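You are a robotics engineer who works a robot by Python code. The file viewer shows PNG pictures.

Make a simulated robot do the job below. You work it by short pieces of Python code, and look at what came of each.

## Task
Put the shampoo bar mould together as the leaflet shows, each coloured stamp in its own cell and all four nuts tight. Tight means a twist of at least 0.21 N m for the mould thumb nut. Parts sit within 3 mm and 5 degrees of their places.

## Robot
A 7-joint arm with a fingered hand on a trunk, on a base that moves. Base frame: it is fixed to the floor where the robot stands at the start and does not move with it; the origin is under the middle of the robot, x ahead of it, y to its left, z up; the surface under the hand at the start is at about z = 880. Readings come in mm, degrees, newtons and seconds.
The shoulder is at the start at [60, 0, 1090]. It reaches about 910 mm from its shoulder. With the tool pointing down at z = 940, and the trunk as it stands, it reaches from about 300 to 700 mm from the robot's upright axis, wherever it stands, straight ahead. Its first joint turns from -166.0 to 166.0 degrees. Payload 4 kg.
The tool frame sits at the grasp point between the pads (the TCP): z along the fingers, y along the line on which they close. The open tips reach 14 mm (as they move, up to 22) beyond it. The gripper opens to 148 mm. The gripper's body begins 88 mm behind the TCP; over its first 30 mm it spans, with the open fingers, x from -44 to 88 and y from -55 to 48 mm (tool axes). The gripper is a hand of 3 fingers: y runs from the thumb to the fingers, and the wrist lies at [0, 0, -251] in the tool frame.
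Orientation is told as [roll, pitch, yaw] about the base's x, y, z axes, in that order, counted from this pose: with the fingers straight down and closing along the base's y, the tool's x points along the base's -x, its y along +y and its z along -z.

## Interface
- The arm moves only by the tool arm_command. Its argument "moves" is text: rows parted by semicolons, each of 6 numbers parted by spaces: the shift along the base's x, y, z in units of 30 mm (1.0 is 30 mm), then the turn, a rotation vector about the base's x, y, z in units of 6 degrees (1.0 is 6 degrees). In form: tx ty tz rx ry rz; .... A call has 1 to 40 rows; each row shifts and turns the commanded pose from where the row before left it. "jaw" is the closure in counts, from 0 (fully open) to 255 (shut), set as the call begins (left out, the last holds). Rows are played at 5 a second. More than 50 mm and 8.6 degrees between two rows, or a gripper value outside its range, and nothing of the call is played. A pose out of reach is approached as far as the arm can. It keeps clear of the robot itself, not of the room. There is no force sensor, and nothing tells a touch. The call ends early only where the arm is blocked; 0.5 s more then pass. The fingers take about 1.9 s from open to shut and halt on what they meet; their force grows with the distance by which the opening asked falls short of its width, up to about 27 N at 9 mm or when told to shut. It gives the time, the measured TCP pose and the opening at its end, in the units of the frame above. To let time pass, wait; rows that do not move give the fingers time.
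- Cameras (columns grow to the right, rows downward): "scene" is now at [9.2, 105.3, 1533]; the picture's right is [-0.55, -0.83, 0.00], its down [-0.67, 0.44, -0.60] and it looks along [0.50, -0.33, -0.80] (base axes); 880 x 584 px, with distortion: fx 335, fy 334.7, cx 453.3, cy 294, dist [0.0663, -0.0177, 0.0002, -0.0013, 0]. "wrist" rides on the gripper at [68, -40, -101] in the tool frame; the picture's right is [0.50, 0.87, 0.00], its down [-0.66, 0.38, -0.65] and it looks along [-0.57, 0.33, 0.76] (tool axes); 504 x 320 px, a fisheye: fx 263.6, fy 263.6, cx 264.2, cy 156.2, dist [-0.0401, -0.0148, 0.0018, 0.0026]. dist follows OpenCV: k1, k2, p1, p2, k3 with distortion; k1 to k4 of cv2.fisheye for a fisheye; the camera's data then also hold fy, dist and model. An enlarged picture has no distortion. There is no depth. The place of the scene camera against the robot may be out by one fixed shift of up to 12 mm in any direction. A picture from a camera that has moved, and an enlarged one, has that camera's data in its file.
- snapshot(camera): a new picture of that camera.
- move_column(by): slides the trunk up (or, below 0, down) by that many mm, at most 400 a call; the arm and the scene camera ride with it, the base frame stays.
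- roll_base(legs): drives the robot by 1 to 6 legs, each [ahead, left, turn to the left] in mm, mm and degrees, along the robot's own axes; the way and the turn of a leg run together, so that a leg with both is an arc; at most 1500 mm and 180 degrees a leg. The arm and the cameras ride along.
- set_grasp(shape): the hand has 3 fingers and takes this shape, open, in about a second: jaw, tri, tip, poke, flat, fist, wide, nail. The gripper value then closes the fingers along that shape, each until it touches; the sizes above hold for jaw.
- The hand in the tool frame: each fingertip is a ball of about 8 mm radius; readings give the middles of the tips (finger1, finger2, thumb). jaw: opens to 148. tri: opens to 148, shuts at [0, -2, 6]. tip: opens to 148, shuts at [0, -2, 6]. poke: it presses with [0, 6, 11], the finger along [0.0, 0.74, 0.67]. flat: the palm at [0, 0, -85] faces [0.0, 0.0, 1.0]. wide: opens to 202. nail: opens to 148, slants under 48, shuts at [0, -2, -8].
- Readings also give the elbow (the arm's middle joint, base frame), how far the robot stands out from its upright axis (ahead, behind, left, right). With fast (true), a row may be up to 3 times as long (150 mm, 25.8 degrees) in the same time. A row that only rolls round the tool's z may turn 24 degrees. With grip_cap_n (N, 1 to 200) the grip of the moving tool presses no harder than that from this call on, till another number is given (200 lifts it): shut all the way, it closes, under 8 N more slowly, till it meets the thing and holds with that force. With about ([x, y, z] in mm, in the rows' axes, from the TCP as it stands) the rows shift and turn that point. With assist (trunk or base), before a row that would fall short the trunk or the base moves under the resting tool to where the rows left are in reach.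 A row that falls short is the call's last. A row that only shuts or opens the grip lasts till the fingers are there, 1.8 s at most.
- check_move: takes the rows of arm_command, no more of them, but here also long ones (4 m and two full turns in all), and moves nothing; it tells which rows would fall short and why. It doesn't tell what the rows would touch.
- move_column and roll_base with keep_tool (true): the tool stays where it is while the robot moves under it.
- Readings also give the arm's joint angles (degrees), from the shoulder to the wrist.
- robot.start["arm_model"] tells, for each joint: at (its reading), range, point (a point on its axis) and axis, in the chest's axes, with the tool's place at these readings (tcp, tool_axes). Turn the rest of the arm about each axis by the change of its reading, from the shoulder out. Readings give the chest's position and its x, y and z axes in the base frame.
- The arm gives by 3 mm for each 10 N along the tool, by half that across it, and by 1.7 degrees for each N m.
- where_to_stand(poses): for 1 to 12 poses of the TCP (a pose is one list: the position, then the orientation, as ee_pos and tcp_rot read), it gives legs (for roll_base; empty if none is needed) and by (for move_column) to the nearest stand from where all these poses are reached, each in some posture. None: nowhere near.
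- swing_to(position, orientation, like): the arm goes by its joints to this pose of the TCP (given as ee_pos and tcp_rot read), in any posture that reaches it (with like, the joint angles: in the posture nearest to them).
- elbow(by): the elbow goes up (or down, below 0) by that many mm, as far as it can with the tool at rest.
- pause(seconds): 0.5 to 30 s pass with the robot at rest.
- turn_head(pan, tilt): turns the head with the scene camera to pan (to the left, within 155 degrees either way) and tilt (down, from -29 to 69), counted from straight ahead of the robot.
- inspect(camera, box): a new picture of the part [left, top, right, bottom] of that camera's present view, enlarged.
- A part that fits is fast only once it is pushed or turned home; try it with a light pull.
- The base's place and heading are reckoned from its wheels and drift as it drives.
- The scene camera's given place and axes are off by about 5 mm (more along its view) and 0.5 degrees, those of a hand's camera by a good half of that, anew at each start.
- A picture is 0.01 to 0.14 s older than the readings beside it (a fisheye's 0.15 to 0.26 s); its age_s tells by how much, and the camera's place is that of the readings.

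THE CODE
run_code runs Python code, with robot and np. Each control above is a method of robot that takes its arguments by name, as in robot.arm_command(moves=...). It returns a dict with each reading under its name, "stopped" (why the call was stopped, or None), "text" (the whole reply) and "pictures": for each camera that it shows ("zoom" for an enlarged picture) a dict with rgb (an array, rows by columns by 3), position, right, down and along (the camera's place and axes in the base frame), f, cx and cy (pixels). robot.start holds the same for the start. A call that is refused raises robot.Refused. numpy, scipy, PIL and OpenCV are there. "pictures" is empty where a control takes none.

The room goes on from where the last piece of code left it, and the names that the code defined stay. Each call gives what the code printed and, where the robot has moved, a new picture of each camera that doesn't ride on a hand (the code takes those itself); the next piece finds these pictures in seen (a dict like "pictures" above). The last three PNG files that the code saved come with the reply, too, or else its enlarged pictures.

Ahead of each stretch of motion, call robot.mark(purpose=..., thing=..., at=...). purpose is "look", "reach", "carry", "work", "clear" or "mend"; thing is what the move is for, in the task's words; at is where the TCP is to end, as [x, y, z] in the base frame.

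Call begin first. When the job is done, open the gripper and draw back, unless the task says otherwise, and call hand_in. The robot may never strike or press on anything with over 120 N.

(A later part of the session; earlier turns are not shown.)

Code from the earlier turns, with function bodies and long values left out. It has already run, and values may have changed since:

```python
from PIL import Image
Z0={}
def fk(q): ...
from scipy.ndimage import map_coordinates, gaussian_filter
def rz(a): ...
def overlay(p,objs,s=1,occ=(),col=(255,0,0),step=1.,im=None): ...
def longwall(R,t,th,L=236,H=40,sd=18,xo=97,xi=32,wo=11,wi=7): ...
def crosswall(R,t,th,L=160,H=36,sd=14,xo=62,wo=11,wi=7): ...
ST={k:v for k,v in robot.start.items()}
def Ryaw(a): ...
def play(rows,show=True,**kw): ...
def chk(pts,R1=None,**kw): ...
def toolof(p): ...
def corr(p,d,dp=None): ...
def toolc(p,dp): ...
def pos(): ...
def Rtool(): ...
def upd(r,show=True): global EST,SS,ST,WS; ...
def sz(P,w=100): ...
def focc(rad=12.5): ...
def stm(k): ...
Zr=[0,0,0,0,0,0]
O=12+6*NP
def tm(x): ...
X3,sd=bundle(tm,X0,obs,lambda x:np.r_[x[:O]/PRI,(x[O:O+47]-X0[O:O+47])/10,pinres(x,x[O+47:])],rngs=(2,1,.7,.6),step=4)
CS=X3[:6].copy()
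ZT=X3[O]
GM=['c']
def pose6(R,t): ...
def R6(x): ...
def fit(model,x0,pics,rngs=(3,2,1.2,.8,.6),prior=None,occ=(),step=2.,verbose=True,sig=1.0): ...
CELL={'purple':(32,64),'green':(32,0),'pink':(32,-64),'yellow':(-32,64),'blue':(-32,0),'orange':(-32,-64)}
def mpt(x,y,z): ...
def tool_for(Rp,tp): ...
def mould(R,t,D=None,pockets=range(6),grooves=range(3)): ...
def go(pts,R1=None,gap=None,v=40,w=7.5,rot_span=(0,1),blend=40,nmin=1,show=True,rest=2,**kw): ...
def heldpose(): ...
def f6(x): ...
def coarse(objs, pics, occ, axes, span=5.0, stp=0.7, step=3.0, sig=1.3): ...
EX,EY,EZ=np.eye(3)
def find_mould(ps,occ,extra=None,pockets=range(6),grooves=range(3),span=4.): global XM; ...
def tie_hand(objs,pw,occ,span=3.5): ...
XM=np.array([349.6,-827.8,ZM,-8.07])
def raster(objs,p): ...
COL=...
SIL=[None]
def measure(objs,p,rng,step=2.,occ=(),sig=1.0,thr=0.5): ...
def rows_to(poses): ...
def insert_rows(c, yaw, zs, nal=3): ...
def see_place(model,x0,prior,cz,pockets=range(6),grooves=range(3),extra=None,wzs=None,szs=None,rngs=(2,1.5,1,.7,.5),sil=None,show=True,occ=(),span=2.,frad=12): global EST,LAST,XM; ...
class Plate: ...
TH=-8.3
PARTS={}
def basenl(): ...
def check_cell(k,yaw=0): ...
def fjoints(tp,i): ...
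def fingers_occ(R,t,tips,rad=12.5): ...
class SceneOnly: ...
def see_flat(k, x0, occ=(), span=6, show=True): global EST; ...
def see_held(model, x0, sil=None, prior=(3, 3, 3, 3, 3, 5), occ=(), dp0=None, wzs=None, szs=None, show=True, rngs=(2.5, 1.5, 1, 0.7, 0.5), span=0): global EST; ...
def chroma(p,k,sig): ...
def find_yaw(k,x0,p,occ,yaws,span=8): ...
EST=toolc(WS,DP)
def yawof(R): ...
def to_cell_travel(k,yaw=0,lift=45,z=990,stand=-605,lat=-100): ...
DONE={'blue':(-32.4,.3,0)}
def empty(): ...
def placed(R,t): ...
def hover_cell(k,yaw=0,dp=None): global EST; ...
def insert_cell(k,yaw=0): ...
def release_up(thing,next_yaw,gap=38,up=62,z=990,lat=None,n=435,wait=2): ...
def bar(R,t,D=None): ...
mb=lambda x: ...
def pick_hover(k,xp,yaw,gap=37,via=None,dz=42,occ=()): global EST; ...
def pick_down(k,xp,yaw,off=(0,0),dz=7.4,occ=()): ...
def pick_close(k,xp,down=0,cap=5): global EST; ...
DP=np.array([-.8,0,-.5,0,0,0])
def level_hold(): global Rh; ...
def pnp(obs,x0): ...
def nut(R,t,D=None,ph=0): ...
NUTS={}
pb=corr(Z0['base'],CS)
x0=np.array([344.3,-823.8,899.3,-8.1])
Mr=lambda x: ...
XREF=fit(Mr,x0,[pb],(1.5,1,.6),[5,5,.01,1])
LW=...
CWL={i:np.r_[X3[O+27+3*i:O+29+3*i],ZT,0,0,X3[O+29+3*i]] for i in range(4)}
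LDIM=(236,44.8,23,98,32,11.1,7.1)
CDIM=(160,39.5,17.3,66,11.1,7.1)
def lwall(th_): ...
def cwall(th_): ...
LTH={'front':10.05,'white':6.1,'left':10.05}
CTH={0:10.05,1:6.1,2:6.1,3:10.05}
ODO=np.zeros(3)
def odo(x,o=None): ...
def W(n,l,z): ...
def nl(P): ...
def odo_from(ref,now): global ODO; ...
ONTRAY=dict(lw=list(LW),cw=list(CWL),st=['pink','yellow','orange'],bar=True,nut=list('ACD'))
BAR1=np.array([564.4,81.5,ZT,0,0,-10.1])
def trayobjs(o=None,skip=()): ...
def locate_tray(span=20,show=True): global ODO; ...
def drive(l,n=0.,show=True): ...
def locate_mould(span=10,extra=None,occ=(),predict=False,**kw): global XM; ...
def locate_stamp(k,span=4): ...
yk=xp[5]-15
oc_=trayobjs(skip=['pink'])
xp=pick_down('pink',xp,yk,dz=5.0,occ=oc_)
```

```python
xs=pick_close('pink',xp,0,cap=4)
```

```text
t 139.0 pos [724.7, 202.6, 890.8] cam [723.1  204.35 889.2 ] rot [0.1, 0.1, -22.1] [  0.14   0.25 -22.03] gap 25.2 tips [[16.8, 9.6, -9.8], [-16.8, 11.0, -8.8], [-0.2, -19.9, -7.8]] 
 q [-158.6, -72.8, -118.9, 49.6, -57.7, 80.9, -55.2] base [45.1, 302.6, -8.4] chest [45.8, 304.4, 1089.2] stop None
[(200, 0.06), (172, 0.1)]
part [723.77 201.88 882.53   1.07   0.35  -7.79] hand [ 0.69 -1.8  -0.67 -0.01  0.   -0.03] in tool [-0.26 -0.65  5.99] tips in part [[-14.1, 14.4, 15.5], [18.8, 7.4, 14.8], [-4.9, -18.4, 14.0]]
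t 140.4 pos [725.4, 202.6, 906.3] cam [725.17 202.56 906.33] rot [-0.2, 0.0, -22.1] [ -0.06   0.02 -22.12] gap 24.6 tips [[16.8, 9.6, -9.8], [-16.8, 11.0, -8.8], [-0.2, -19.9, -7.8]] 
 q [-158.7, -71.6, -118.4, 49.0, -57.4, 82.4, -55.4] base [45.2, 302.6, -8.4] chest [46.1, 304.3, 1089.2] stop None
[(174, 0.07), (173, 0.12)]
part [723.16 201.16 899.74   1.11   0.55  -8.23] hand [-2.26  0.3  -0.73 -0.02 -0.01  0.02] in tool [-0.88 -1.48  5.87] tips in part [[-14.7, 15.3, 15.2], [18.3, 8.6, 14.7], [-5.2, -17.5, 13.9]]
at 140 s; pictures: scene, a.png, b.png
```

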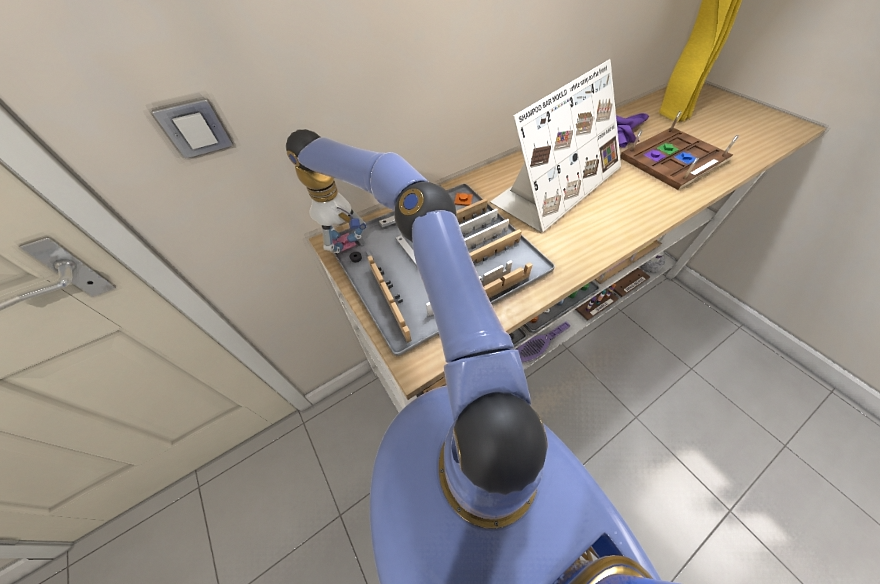

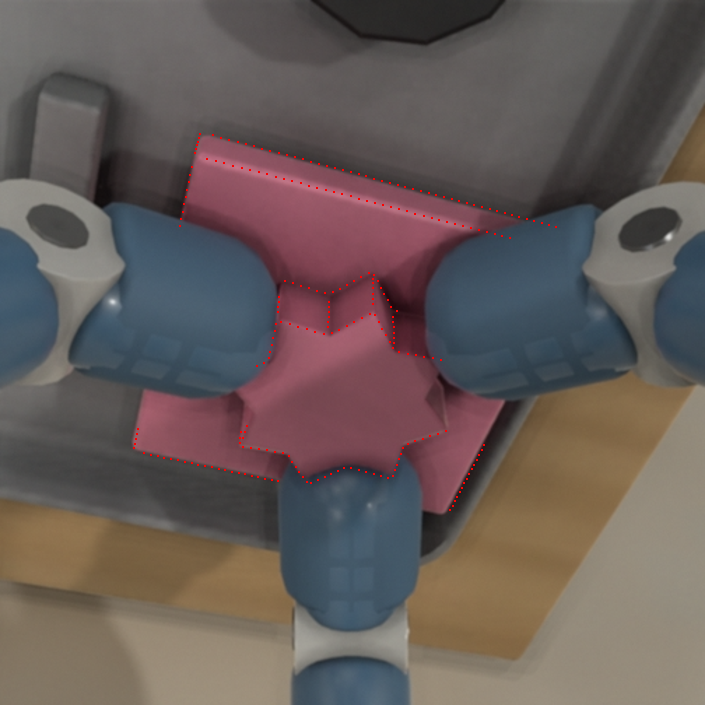

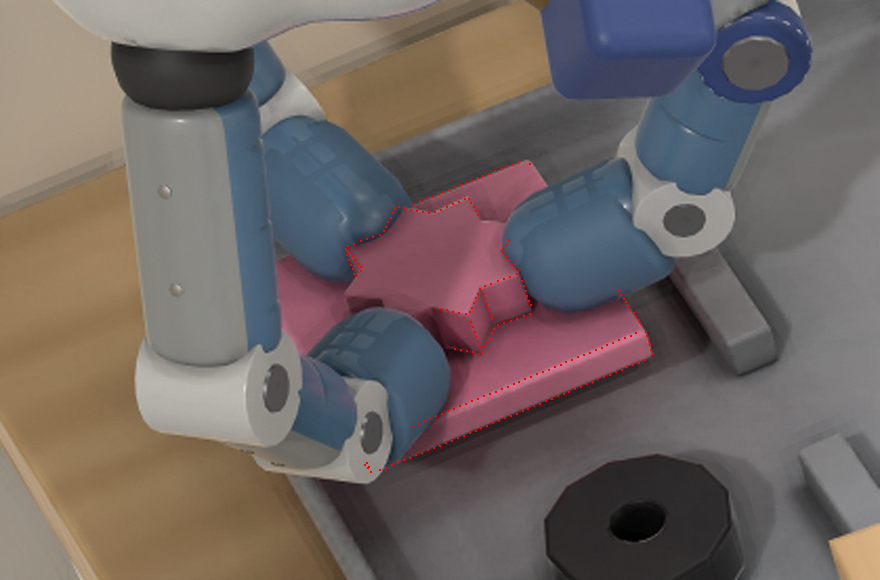

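```python
ONTRAY['st'].remove('pink')
def carry_stamp(k,yaw=0,stand=-640,lift=45,lat=-100,via=None):
    global EST,XM
    level_hold();XM=odo(XREF)
    Rg,tg=tool_for(rz(XM[3]+yaw),mpt(*CELL[k],8));robot.mark(purpose='carry',thing=k+' stamp',at=list(map(float,tg-[0,0,13])))
    p0=pos();b=nl([*ST['chest position'][:2],0]);q=W(435,b[1]+lat,992)
    go([[p0[0],p0[1],max(p0[2]+lift,965)]]+(via or [])+[q],Ryaw(yawof(Rg)),v=35,rot_span=(.3,1),blend=25,rest=0,show=False);print(ST['finger_gap'],ST['fingertips'],ST['joint angles'])
    drive(stand)
    locate_mould(span=18,predict=True,occ=stm(k)(heldpose()),pockets=empty(),extra=placed)
    EST=toolc(WS,DP);return see_held(stm(k),heldpose(),k,dp0=DP,prior=(2,2,1.5,2,2,3),rngs=(3,2,1.5,1,.7,.5))
xs=carry_stamp('pink')
```

```text
24.9 [[17.2, 8.9, -9.3], [-17.3, 9.4, -9.1], [0.0, -19.8, -9.0]] [-100.8, -39.6, -94.5, 117.4, -43.9, 66.2, -51.3]
t 149.4 pos [323.5, -799.6, 992.7] cam [ 321.93 -799.16  992.17] rot [0.1, -0.1, -20.4] [  0.1   -0.   -20.33] gap 24.4 tips [[17.2, 8.9, -9.3], [-17.3, 9.4, -9.1], [0.0, -19.8, -9.0]] 
 q [-100.9, -39.6, -94.6, 117.4, -43.8, 66.3, -51.3] base [-85.2, -646.9, -7.6] chest [-84.5, -650.4, 1089.8] stop None
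mould [ 357.95 -816.54  899.18   -7.14] drift [-2.26  0.38  1.02] robot at [   0.85 -655.96]
[(175, 0.11), (121, 0.12)]
part [ 323.14 -799.73  986.01    0.9    -0.92   -7.33] hand [-0.07  1.64 -0.17 -0.02 -0.01  0.01] in tool [-1.96 -1.64  5.99] tips in part [[-16.1, 14.8, 15.3], [17.6, 7.6, 14.7], [-5.8, -17.0, 15.3]]
at 149 s; pictures: scene, c.png, a.png, b.png
```

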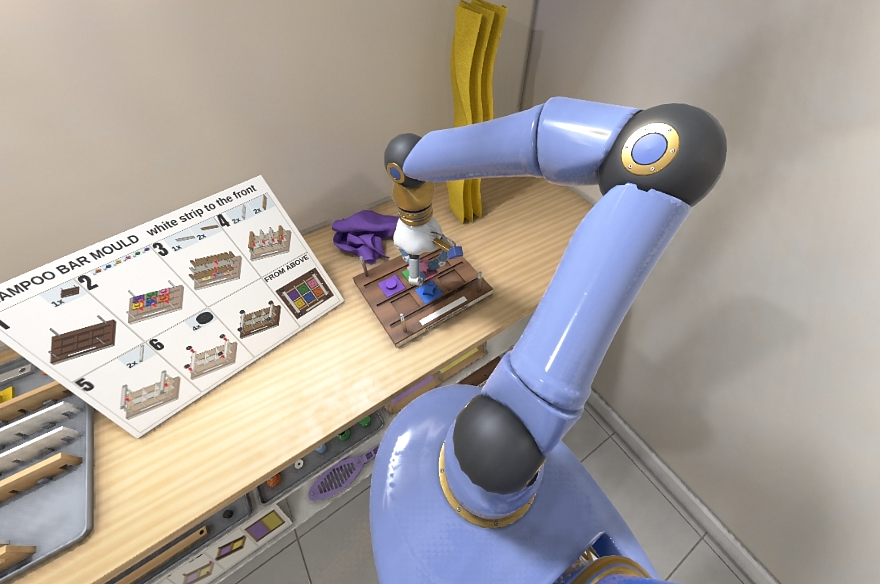

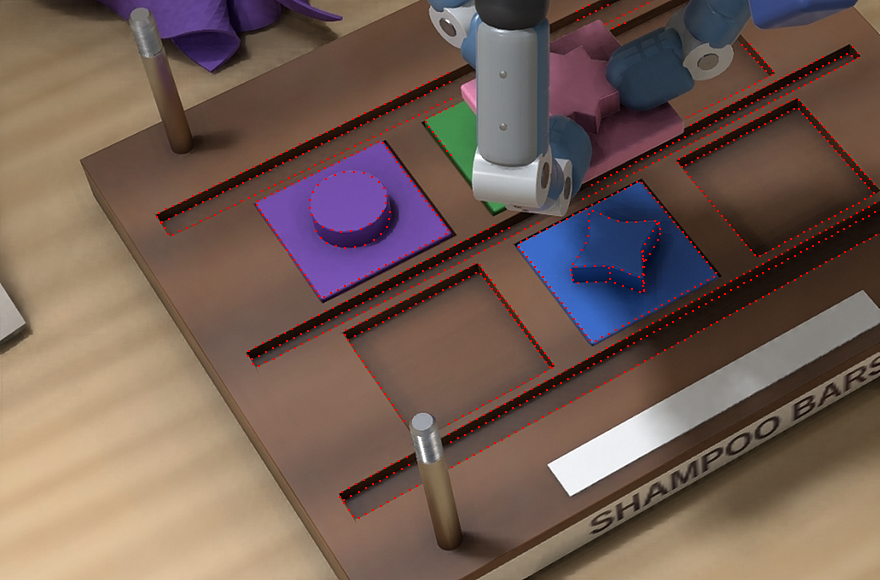

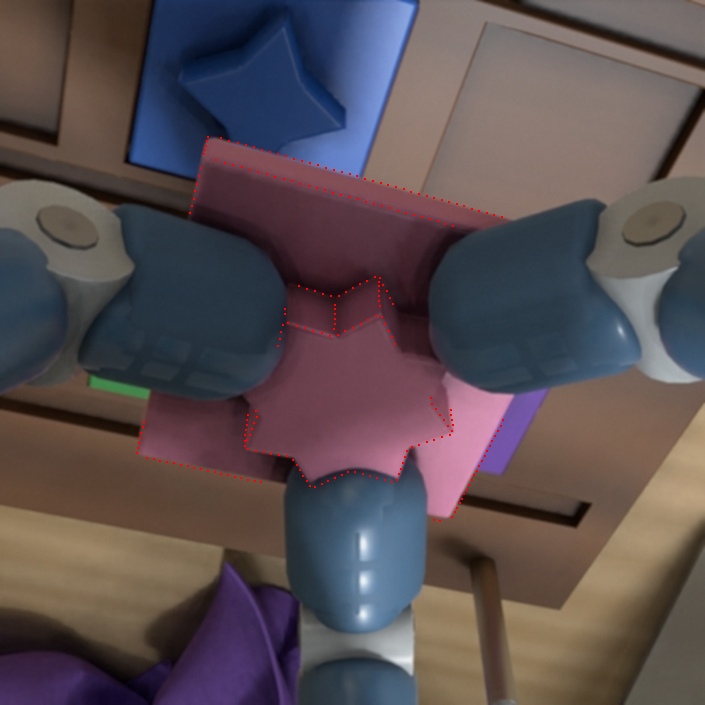

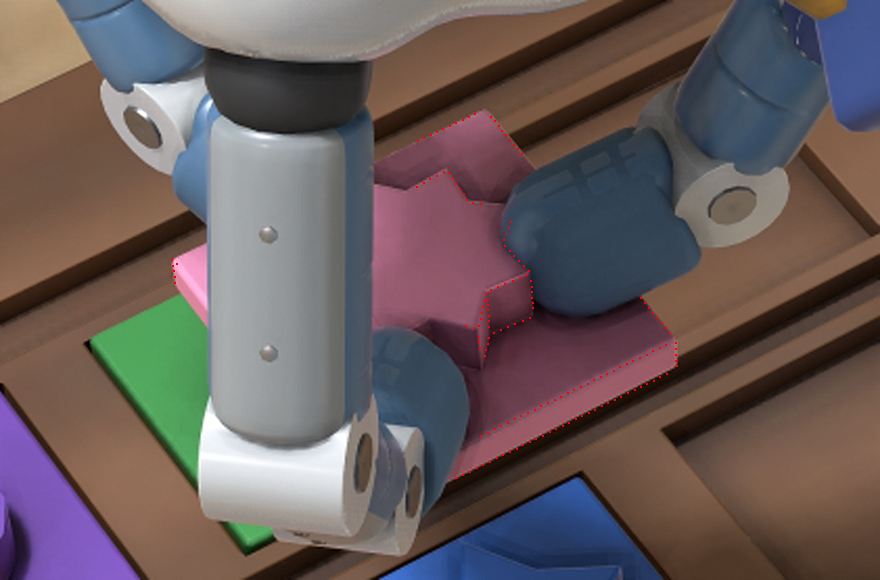

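```python
def curdp(): return np.r_[EST[1]-toolof(WS)[1],0,0,0]
level_hold();xs,rel=hover_cell('pink',dp=curdp())
```

```text
t 152.2 pos [382.8, -883.5, 912.9] cam [ 382.36 -882.7   912.16] rot [-0.4, -0.1, -20.3] [ -0.44  -0.05 -20.27] gap 23.8 tips [[17.2, 8.5, -8.3], [-16.6, 9.4, -8.4], [0.0, -19.8, -9.0]] 
 q [-112.7, -53.9, -111.4, 102.4, -56.1, 65.7, -56.7] base [-85.1, -646.5, -7.6] chest [-84.0, -651.0, 1091.2] stop None
[(179, 0.21), (134, 0.11)]
fit [ 382.55 -885.06  904.65   -0.49   -0.71   -6.73] sd [0.11 0.06 0.13 0.26 0.25 0.17]
mould [ 357.82 -816.56  899.26   -7.19] hand [-1.32  0.11 -0.53  0.1  -0.1   0.01] 
in mould frame [ 33.11 -64.87   5.39  -0.4   -0.77   0.46]
in tool [-2.26 -1.76  6.99] error [ 1.11 -0.87]
at 152 s; pictures: scene, a.png, b.png
```

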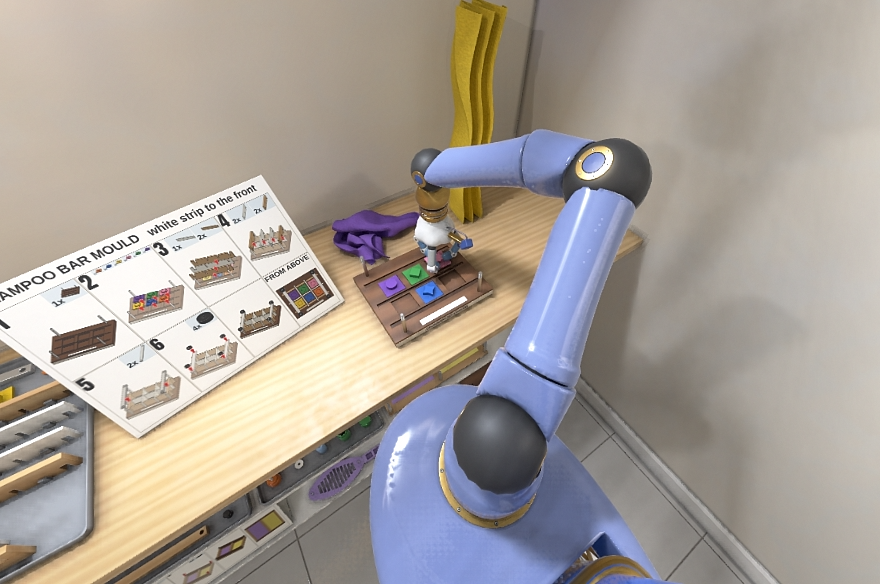

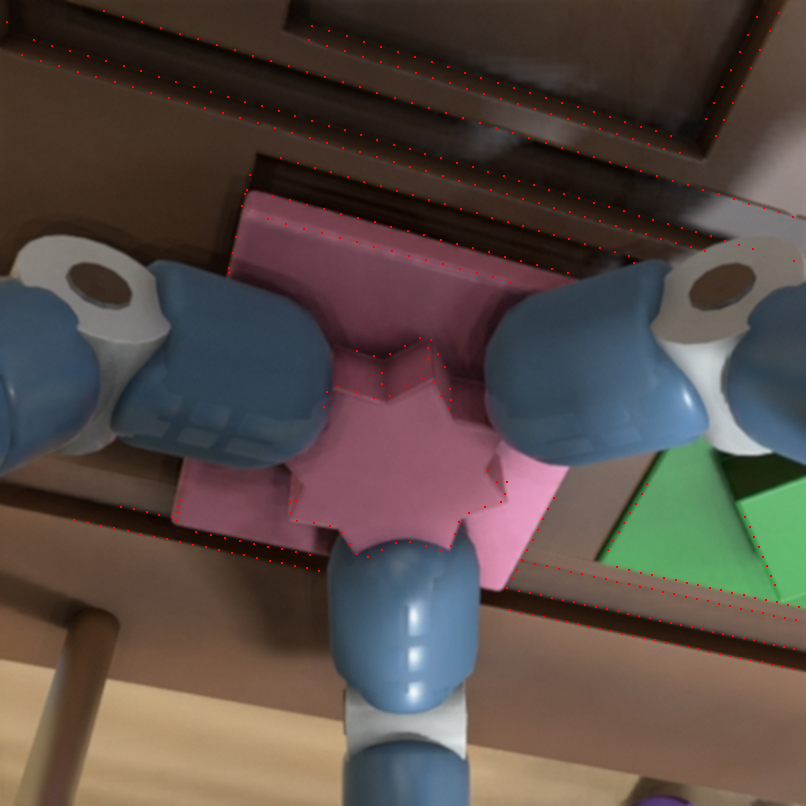

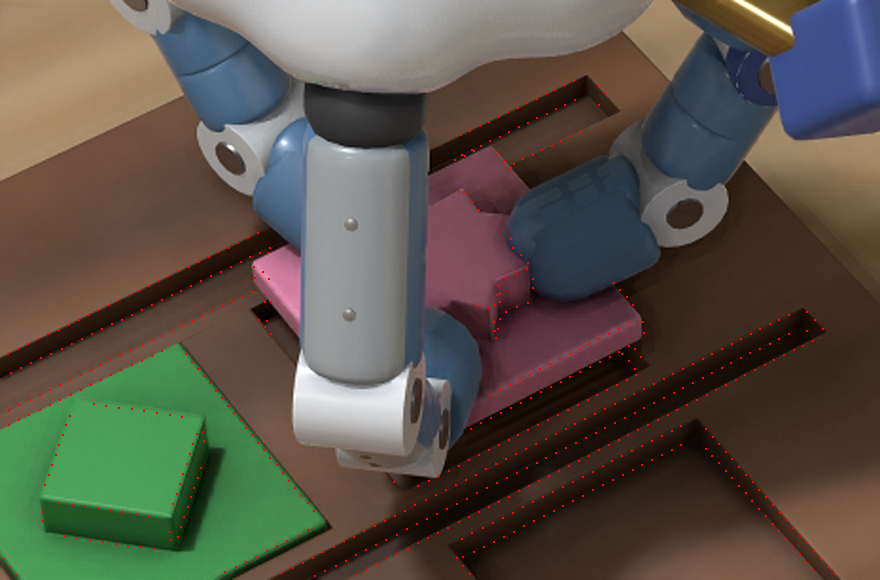

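```python
def insert_cell(k,yaw=0):
    z0=heldpose()[2]-XM[2];m=max(2.5,(z0+2)/2)
    play(insert_rows(CELL[k],yaw,[z0-.8,m,2,-.3,-2.6,-4.2,-5.0],nal=2)+[Zr,Zr])
    x,rel=see_place(stm(k),heldpose(),[2,2,2,1,1,3],mpt(*CELL[k],4),pockets=empty(),extra=placed,sil=k);print('error',rel[:2]-CELL[k]);return x,rel
xs,rel=insert_cell('pink')
```

```text
t 154.1 pos [381.8, -881.6, 902.8] cam [ 381.3  -881.91  902.68] rot [-0.4, 0.9, -20.6] [ -0.3    0.86 -20.56] gap 23.8 tips [[17.2, 8.5, -8.3], [-16.6, 9.4, -8.4], [-0.1, -20.0, -7.6]] 
 q [-113.4, -54.9, -112.4, 102.1, -56.4, 65.8, -56.4] base [-85.1, -646.5, -7.6] chest [-84.0, -651.0, 1091.2] stop None
[(162, 0.12), (99, 0.11)]
fit [ 380.37 -883.74  895.85    0.67   -0.56   -6.88] sd [0.1  0.05 0.12 0.24 0.2  0.17]
mould [ 357.77 -816.55  899.29   -7.19] hand [-1.89  0.66 -0.26  0.14  0.01  0.02] 
in mould frame [ 30.83 -63.83  -3.44   0.73  -0.47   0.31]
error [-1.17  0.17]
at 154 s; pictures: scene, a.png, b.png
```

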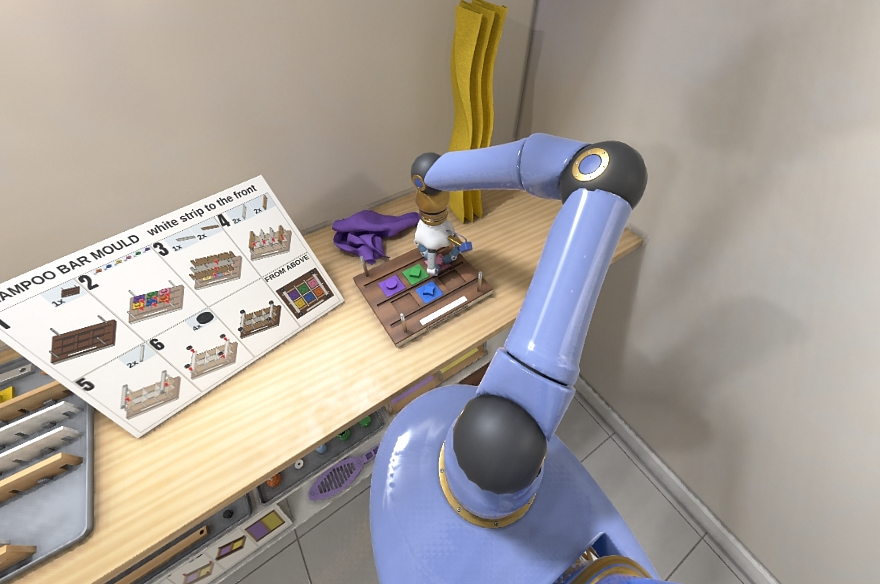

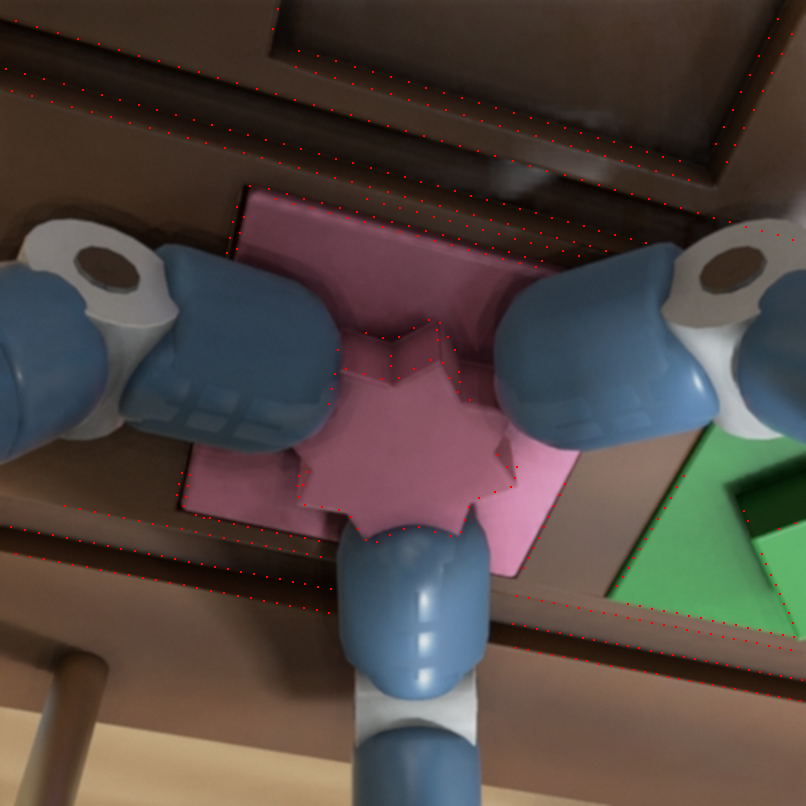

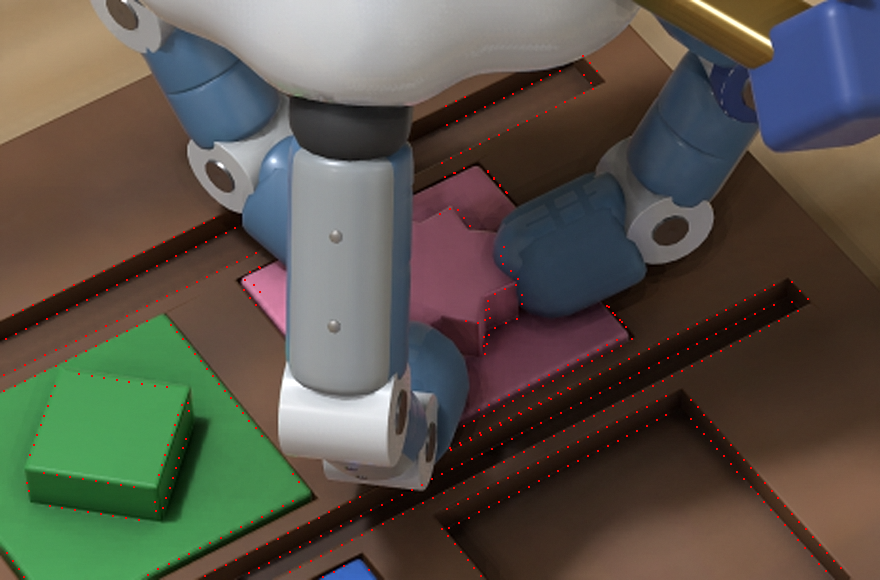

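```python
print(fk([-158.6,-72.8,-118.9,49.7,-57.8,80.8,-55.2])[2])
yo=odo(PARTS['orange'])[5]-15
release_up('pink stamp',yo,up=75,lat=-110)
locate_mould(span=1.5,pockets=[3,5],extra=placed)
x=check_cell('pink');DONE['pink']=(x[0],x[1],x[3]);Image.open('a.png').save('b.png')
robot.mark(purpose='reach',thing='orange stamp',at=list(map(float,odo(PARTS['orange'])[:3]+[0,0,6])))
drive(50,n=8)
locate_tray();xp=locate_stamp('orange')
```

```text
[[  60.      0.   -161.7 ]
 [  60.      0.      0.2 ]
 [ 149.8   -35.11   30.02]
 [ 375.93  -89.39   82.94]
 [ 485.26  -80.24   85.4 ]
 [ 687.72   -1.85   49.95]
 [ 687.58   -1.71  -20.05]]
t 158.7 pos [334.2, -814.9, 990.3] cam [ 333.26 -813.09  990.19] rot [-0.2, 0.1, -65.9] [ -0.11   0.03 -65.94] gap 39.0 tips [[23.2, 13.1, -8.3], [-23.8, 14.6, -8.7], [-0.4, -27.7, -7.3]] 
 q [-105.5, -32.6, -105.5, 114.3, -36.2, 61.5, -15.0] base [-85.1, -646.5, -7.6] chest [-84.0, -650.8, 1091.7] stop None
mould [ 357.94 -816.78  899.19   -7.15] drift [-2.07  0.22  1.01] robot at [   1.35 -656.16]
[(74, 0.04)]
fit [ 31.97 -63.22  -4.99  -0.32] sd [0.26 0.18 0.3  0.42]
t 163.3 pos [435.4, -121.1, 989.1] cam [ 435.13 -120.44  989.19] rot [0.0, 0.1, -66.2] [ -0.04  -0.02 -66.15] gap 39.0 tips [[23.2, 13.1, -8.3], [-23.8, 14.6, -8.7], [-0.4, -27.7, -7.3]] 
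 q [-105.6, -32.7, -105.5, 114.3, -36.2, 61.6, -15.1] base [19.9, 49.4, -7.9] chest [18.2, 46.4, 1090.5] stop None
drift [-0.84  4.11  1.02] robot at [13.53 44.37] heading -0.6180941780516958
[(302, 0.1)]
fit [ 669.41 -163.69  882.36    0.     -0.    -50.96] sd [0.04 0.04 0.01 0.   0.   0.14]
shift [ 0.58 -0.13  0.    0.   -0.   -0.05]
at 163 s; pictures: scene, b.png, c.png, a.png
```

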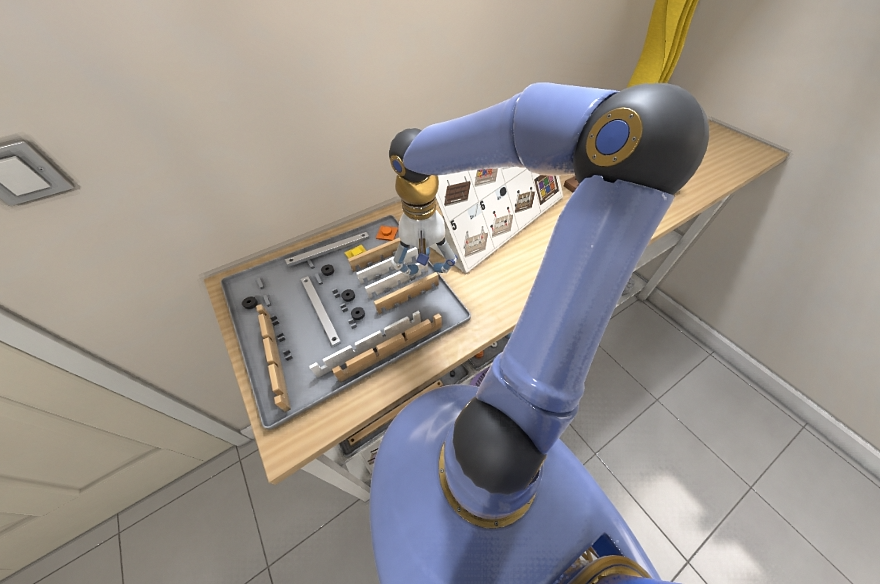

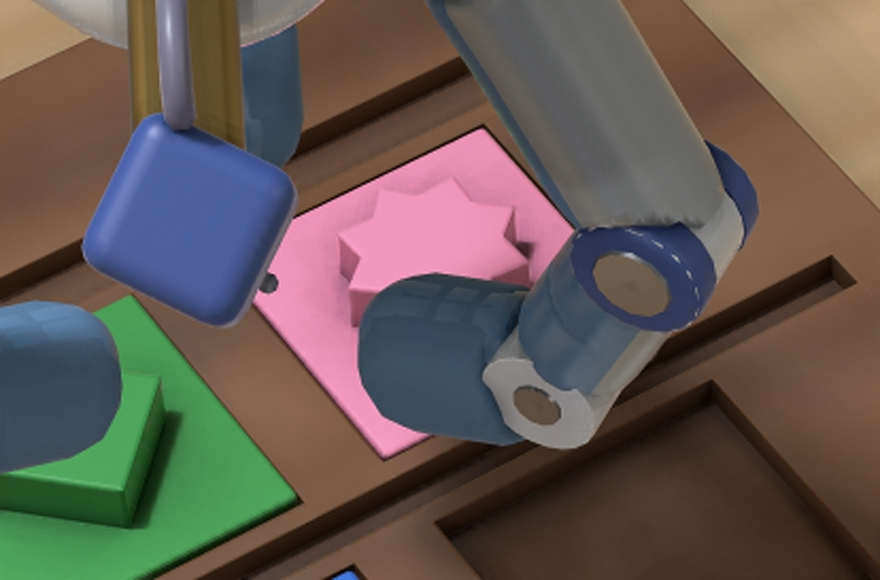

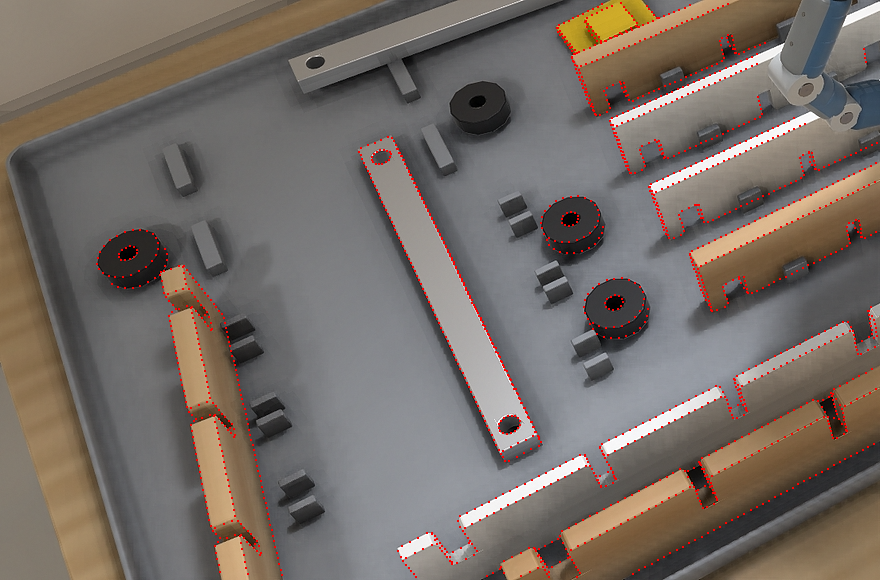

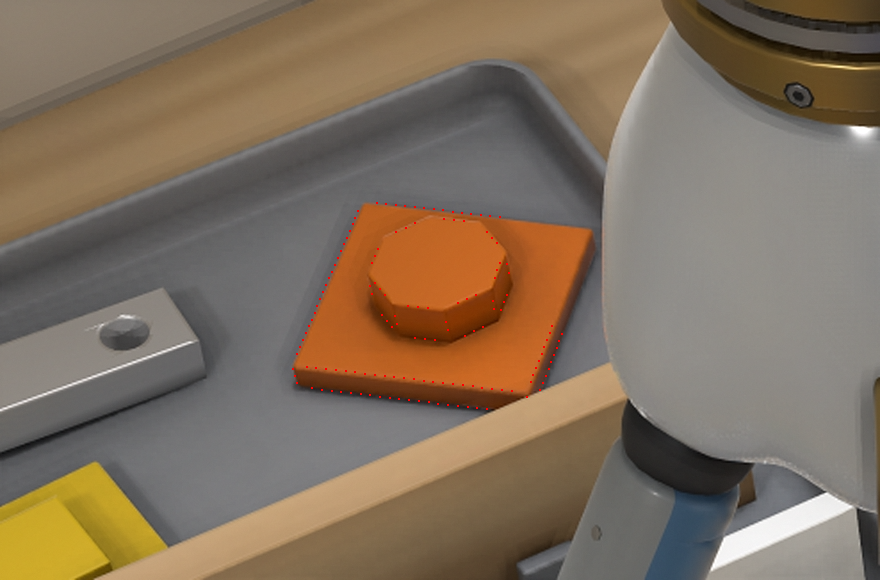

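```python
def armpts():
    C=np.array(ST['chest axes']).T;_,_,P=fk(ST['joint angles']);return np.array(ST['chest position'])+P@C.T
def segdist(a,b,c,d):
    t=np.linspace(0,1,60)[:,None];return np.linalg.norm((a+(b-a)*t)[:,None]-(c+(d-c)*t)[None],axis=2).min()
LEAF=[[614,-160,1132],[678,-568,1141],[452,-184,880],[530,-592,880],[637,-146,880],[710,-554,880]]
def leaf_clear():
    P=armpts();Lf=[W(*p) for p in LEAF];E=[(0,1),(0,2),(1,3),(0,4),(1,5)]
    f=lambda a,b:round(min(segdist(a,b,Lf[i],Lf[j]) for i,j in E))
    cam=pos()+Rtool()@[78,-45,-114]
    print('axis distance to leaflet: forearm',f(P[4],P[5]),'hand',f(P[5],pos()),'camera',f(cam,cam))
yo=xp[5]-15;oc_=trayobjs(skip=['orange'])
xp=pick_hover('orange',xp,yo,occ=oc_);leaf_clear()
```

```text
t 166.2 pos [670.1, -164.4, 924.8] cam [ 670.48 -163.04  924.81] rot [0.0, 0.1, -66.1] [ -0.08   0.03 -66.11] gap 39.0 tips [[23.2, 13.1, -8.3], [-23.8, 14.6, -8.7], [-0.4, -27.7, -7.3]] 
 q [-149.5, -68.3, -123.7, 47.9, -51.3, 82.4, -23.7] base [19.9, 49.2, -7.9] chest [18.5, 46.6, 1090.4] stop None
[(352, 0.12)]
fit [ 669.19 -163.79  882.36    0.     -0.    -51.37] sd [0.04 0.04 0.01 0.   0.   0.15]
[(307, 0.1)]
hand [-1.05 -0.74 -2.04 -0.01 -0.01 -0.22] part - tool [ -0.24  -0.   -40.41]
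axis distance to leaflet: forearm 87 hand 85 camera 118
at 166 s; pictures: scene, a.png, b.png
```

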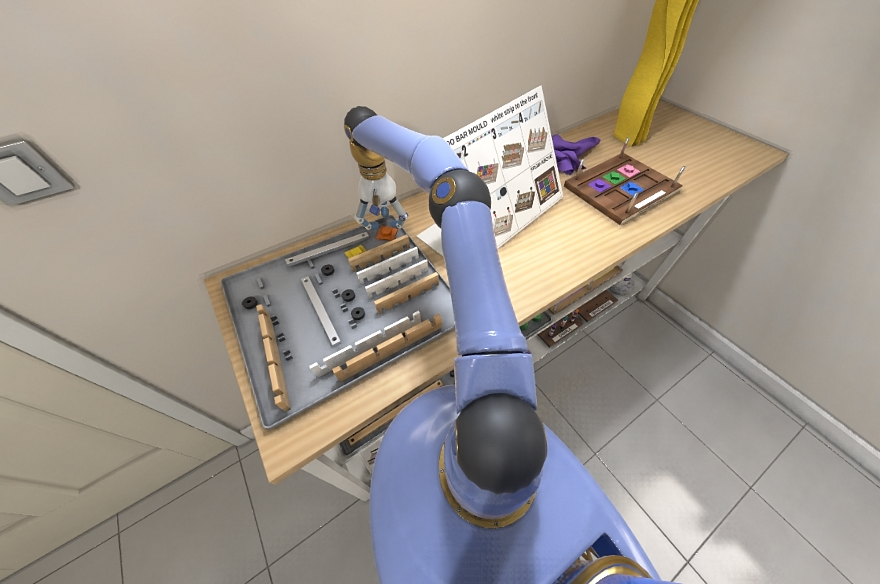

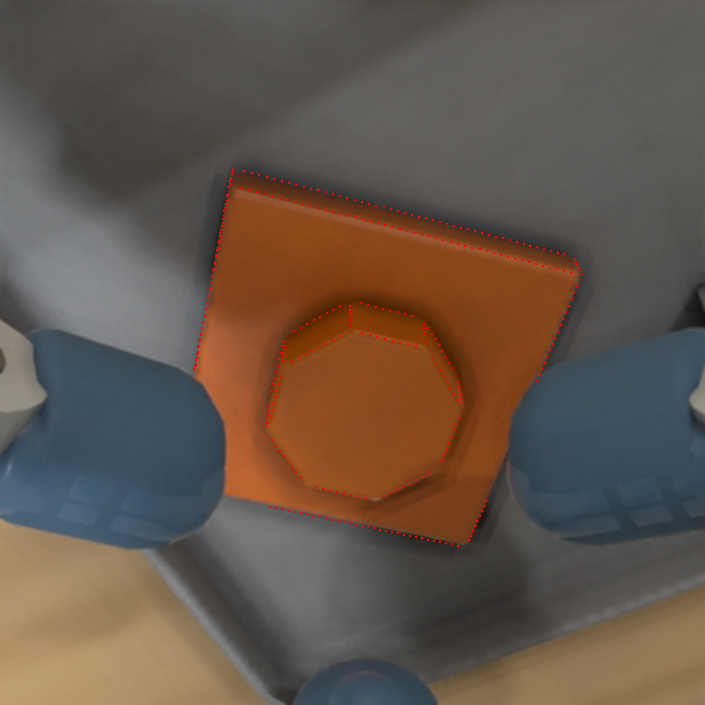

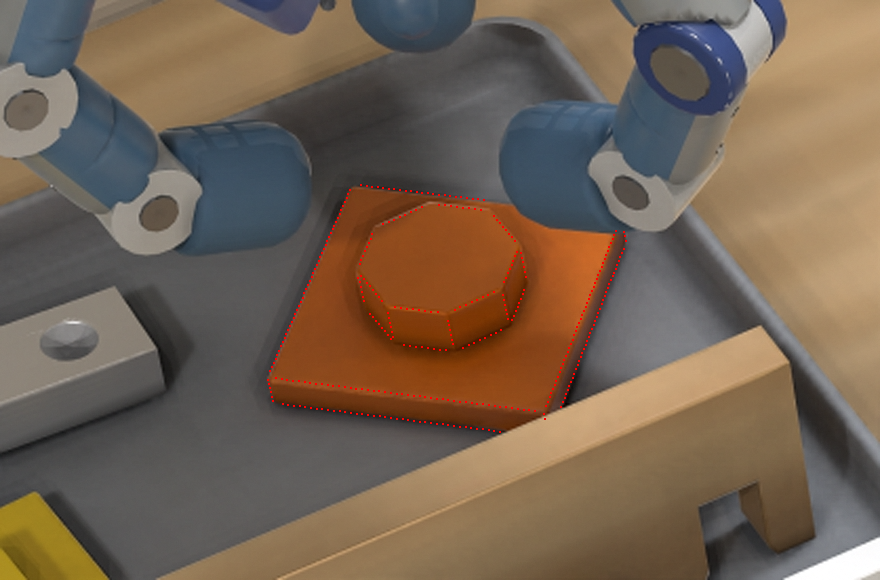

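```python
def chroma(p,k,sig):
    p=p.get('raw',p);key=('k3',k,sig)
    if key not in p:
        im=p['rgb'].astype(np.float32);im=np.stack([gaussian_filter(im[...,c],sig) for c in range(3)],-1)
        p[key]=im@np.array(COL[k],np.float32)/(im.mean(2)+25)*90
    return p[key]
xp=see_flat('orange',xp,span=1.5,occ=oc_)
xp=pick_down('orange',xp,yo,dz=5.4,occ=oc_);leaf_clear()
```

```text
[(347, 0.08)]
fit [ 669.4  -164.14  882.36    0.     -0.    -50.88] sd [0.04 0.04 0.01 0.   0.   0.12]
[(291, 0.09)]
hand [-1.52 -0.66 -0.57 -0.05  0.    0.03] part - tool [  0.44  -0.44 -41.88]
t 168.2 pos [670.7, -163.7, 890.2] cam [ 670.73 -164.43  888.34] rot [0.0, 0.1, -65.7] [  0.05   0.08 -65.62] gap 39.0 tips [[22.2, 13.3, -9.3], [-23.0, 12.4, -9.6], [-0.4, -27.7, -7.3]] 
 q [-149.4, -70.4, -126.2, 49.8, -51.0, 78.0, -23.7] base [19.9, 49.2, -8.0] chest [17.8, 47.2, 1093.1] stop None
[(206, 0.12)]
fit [ 669.02 -164.2   882.36    0.     -0.    -52.17] sd [0.09 0.07 0.01 0.   0.   0.24]
[(252, 0.12)]
hand [-2.11 -0.03  0.33 -0.04 -0.01 -0.19] part - tool [ 0.39  0.26 -6.3 ]
axis distance to leaflet: forearm 72 hand 80 camera 115
at 168 s; pictures: scene, a.png, b.png
```

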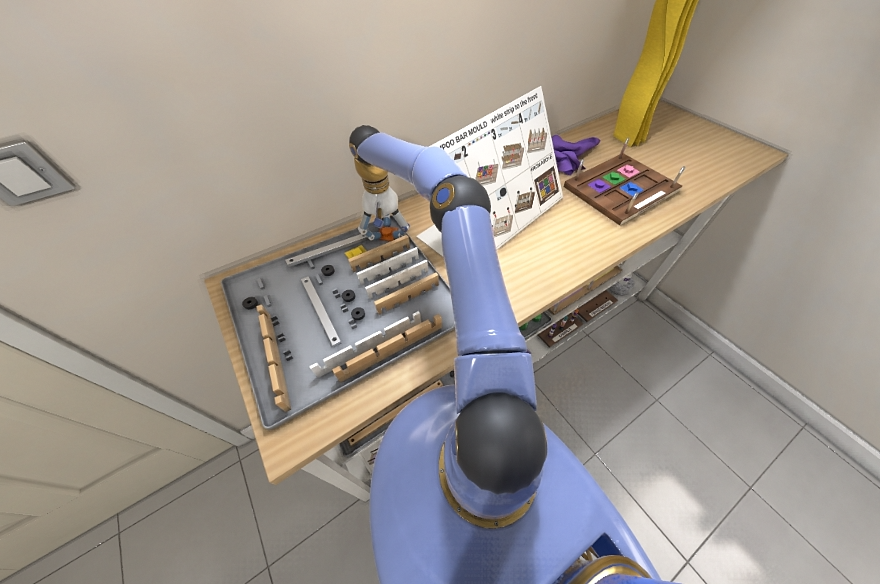

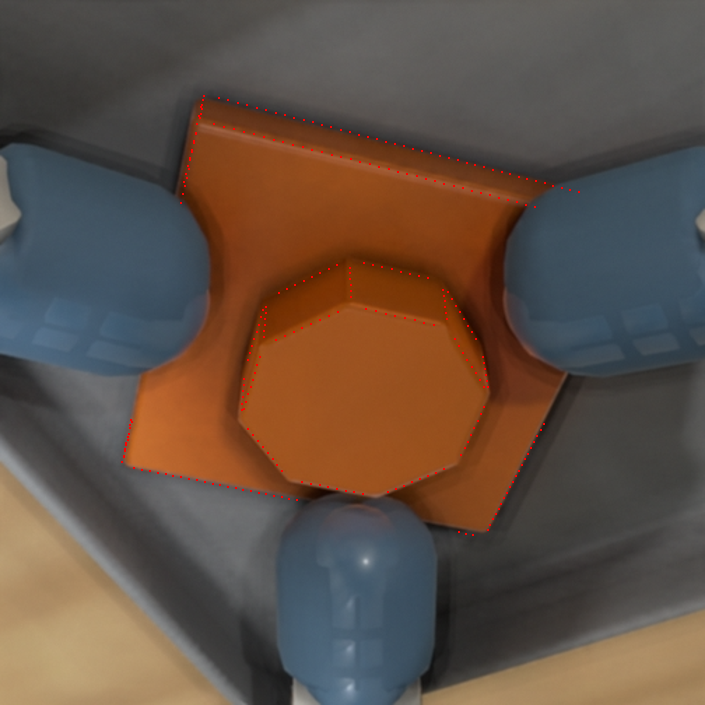

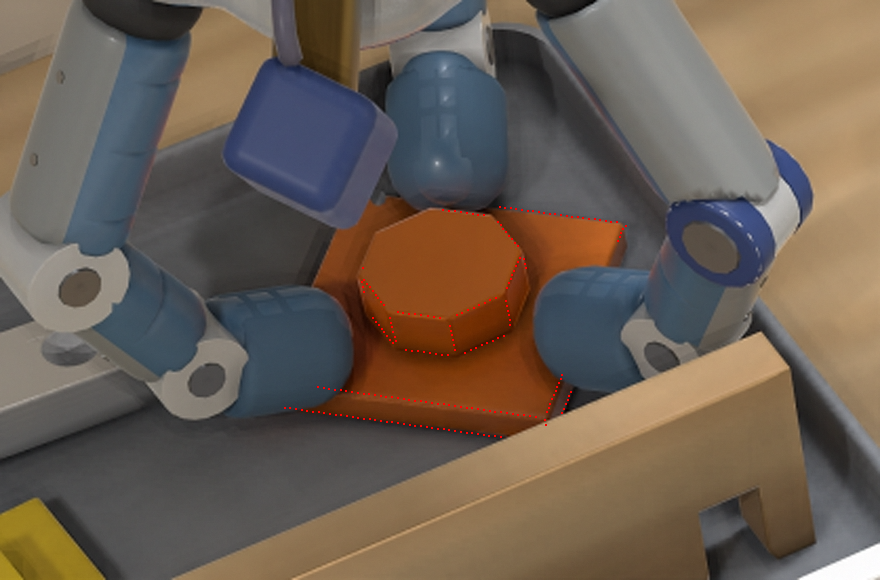

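```python
DP=np.array([-1.3,0,-.3,0,0,0])
xs=pick_close('orange',xp,0,cap=4)
```

```text
t 169.5 pos [670.9, -163.6, 890.2] cam [ 670.87 -164.42  888.4 ] rot [-0.1, 0.1, -65.7] [  0.01   0.09 -65.6 ] gap 24.1 tips [[17.1, 9.7, -8.7], [-17.6, 9.5, -8.2], [-0.4, -20.2, -7.4]] 
 q [-149.5, -70.4, -126.2, 49.7, -51.0, 78.1, -23.7] base [19.9, 49.2, -7.9] chest [17.9, 47.1, 1093.0] stop None
[(156, 0.1), (133, 0.05)]
part [ 668.75 -164.21  882.25    0.85    0.29  -50.86] hand [-1.73 -0.04  0.03 -0.02  0.    0.02] in tool [ 0.39 -0.25  6.18] tips in part [[-13.8, 13.9, 14.6], [19.7, 4.9, 14.6], [-4.5, -19.4, 13.6]]
t 170.8 pos [671.4, -164.4, 905.6] cam [ 669.81 -163.89  905.92] rot [-0.1, 0.1, -65.7] [ -0.02  -0.03 -65.74] gap 23.8 tips [[17.1, 9.7, -8.7], [-17.1, 9.4, -8.2], [-0.4, -20.2, -7.4]] 
 q [-149.4, -69.2, -125.5, 49.3, -50.6, 79.8, -23.9] base [19.9, 49.2, -7.9] chest [18.1, 47.1, 1093.0] stop None
[(172, 0.06), (129, 0.07)]
part [ 667.44 -163.59  899.53    0.52    1.09  -51.12] hand [-1.28 -0.16 -0.41  0.01  0.01  0.01] in tool [ 0.87 -0.81  5.98] tips in part [[-13.3, 14.1, 14.5], [19.7, 5.2, 14.6], [-3.9, -19.2, 13.1]]
at 171 s; pictures: scene, a.png, b.png
```

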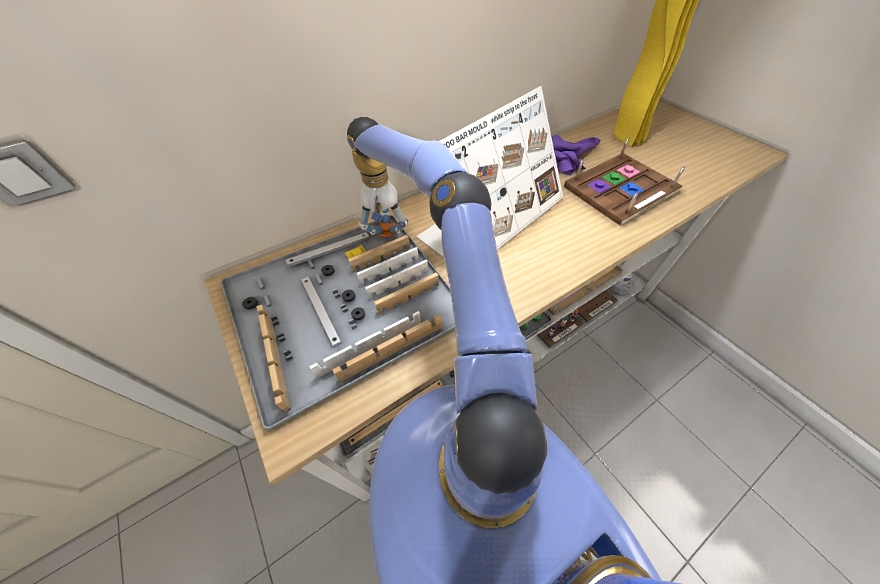

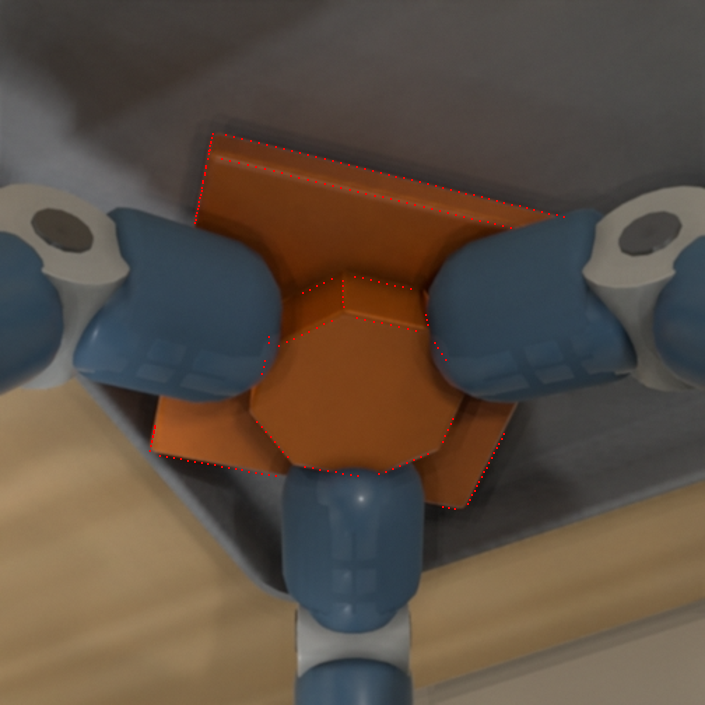

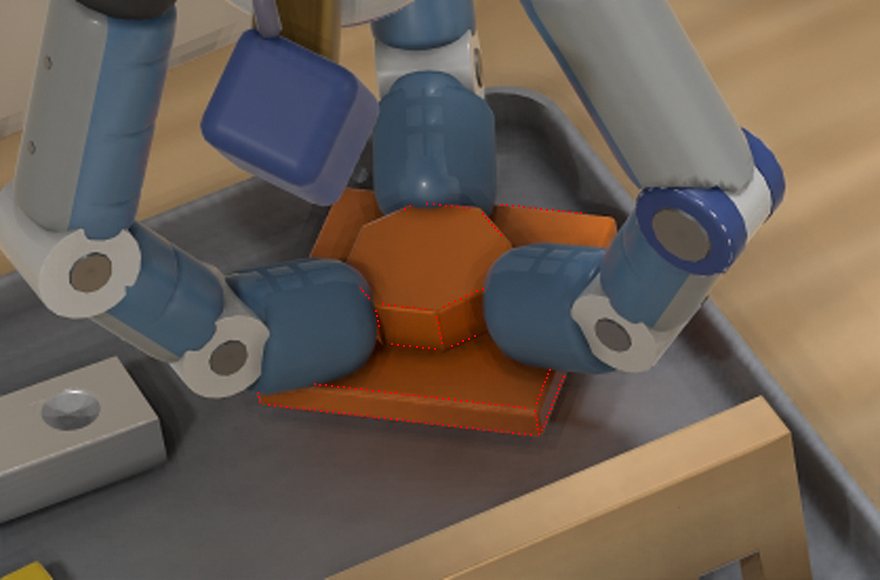

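```python
ONTRAY['st'].remove('orange')
xs=carry_stamp('orange',yaw=-90,stand=-660,lat=-95)
```

```text
23.6 [[17.1, 9.7, -8.7], [-16.7, 10.1, -8.6], [-0.4, -20.2, -7.4]] [-106.0, -26.2, -107.1, 117.4, -29.8, 57.9, 27.9]
t 178.4 pos [327.5, -797.0, 993.4] cam [ 327.   -796.41  993.25] rot [0.0, 0.1, -112.0] [   0.03    0.06 -111.85] gap 24.2 tips [[15.9, 8.8, -8.5], [-16.7, 10.1, -8.6], [0.6, -20.2, -8.2]] 
 q [-106.0, -26.3, -107.2, 117.4, -29.8, 58.0, 27.9] base [-80.0, -654.3, -7.9] chest [-82.1, -651.1, 1089.5] stop None
mould [ 366.17 -815.19  899.17   -7.09] drift [5.29 1.43 1.07] robot at [  -4.58 -658.34]
[(139, 0.08), (134, 0.05)]
part [ 325.98 -795.83  986.14    0.62   -0.18  -96.26] hand [-0.81  0.28  0.11 -0.01  0.01  0.  ] in tool [ 0.19 -0.32  7.22] tips in part [[-12.8, 13.0, 15.6], [18.9, 5.5, 16.0], [-5.9, -19.0, 15.4]]
at 178 s; pictures: scene, c.png, a.png, b.png
```

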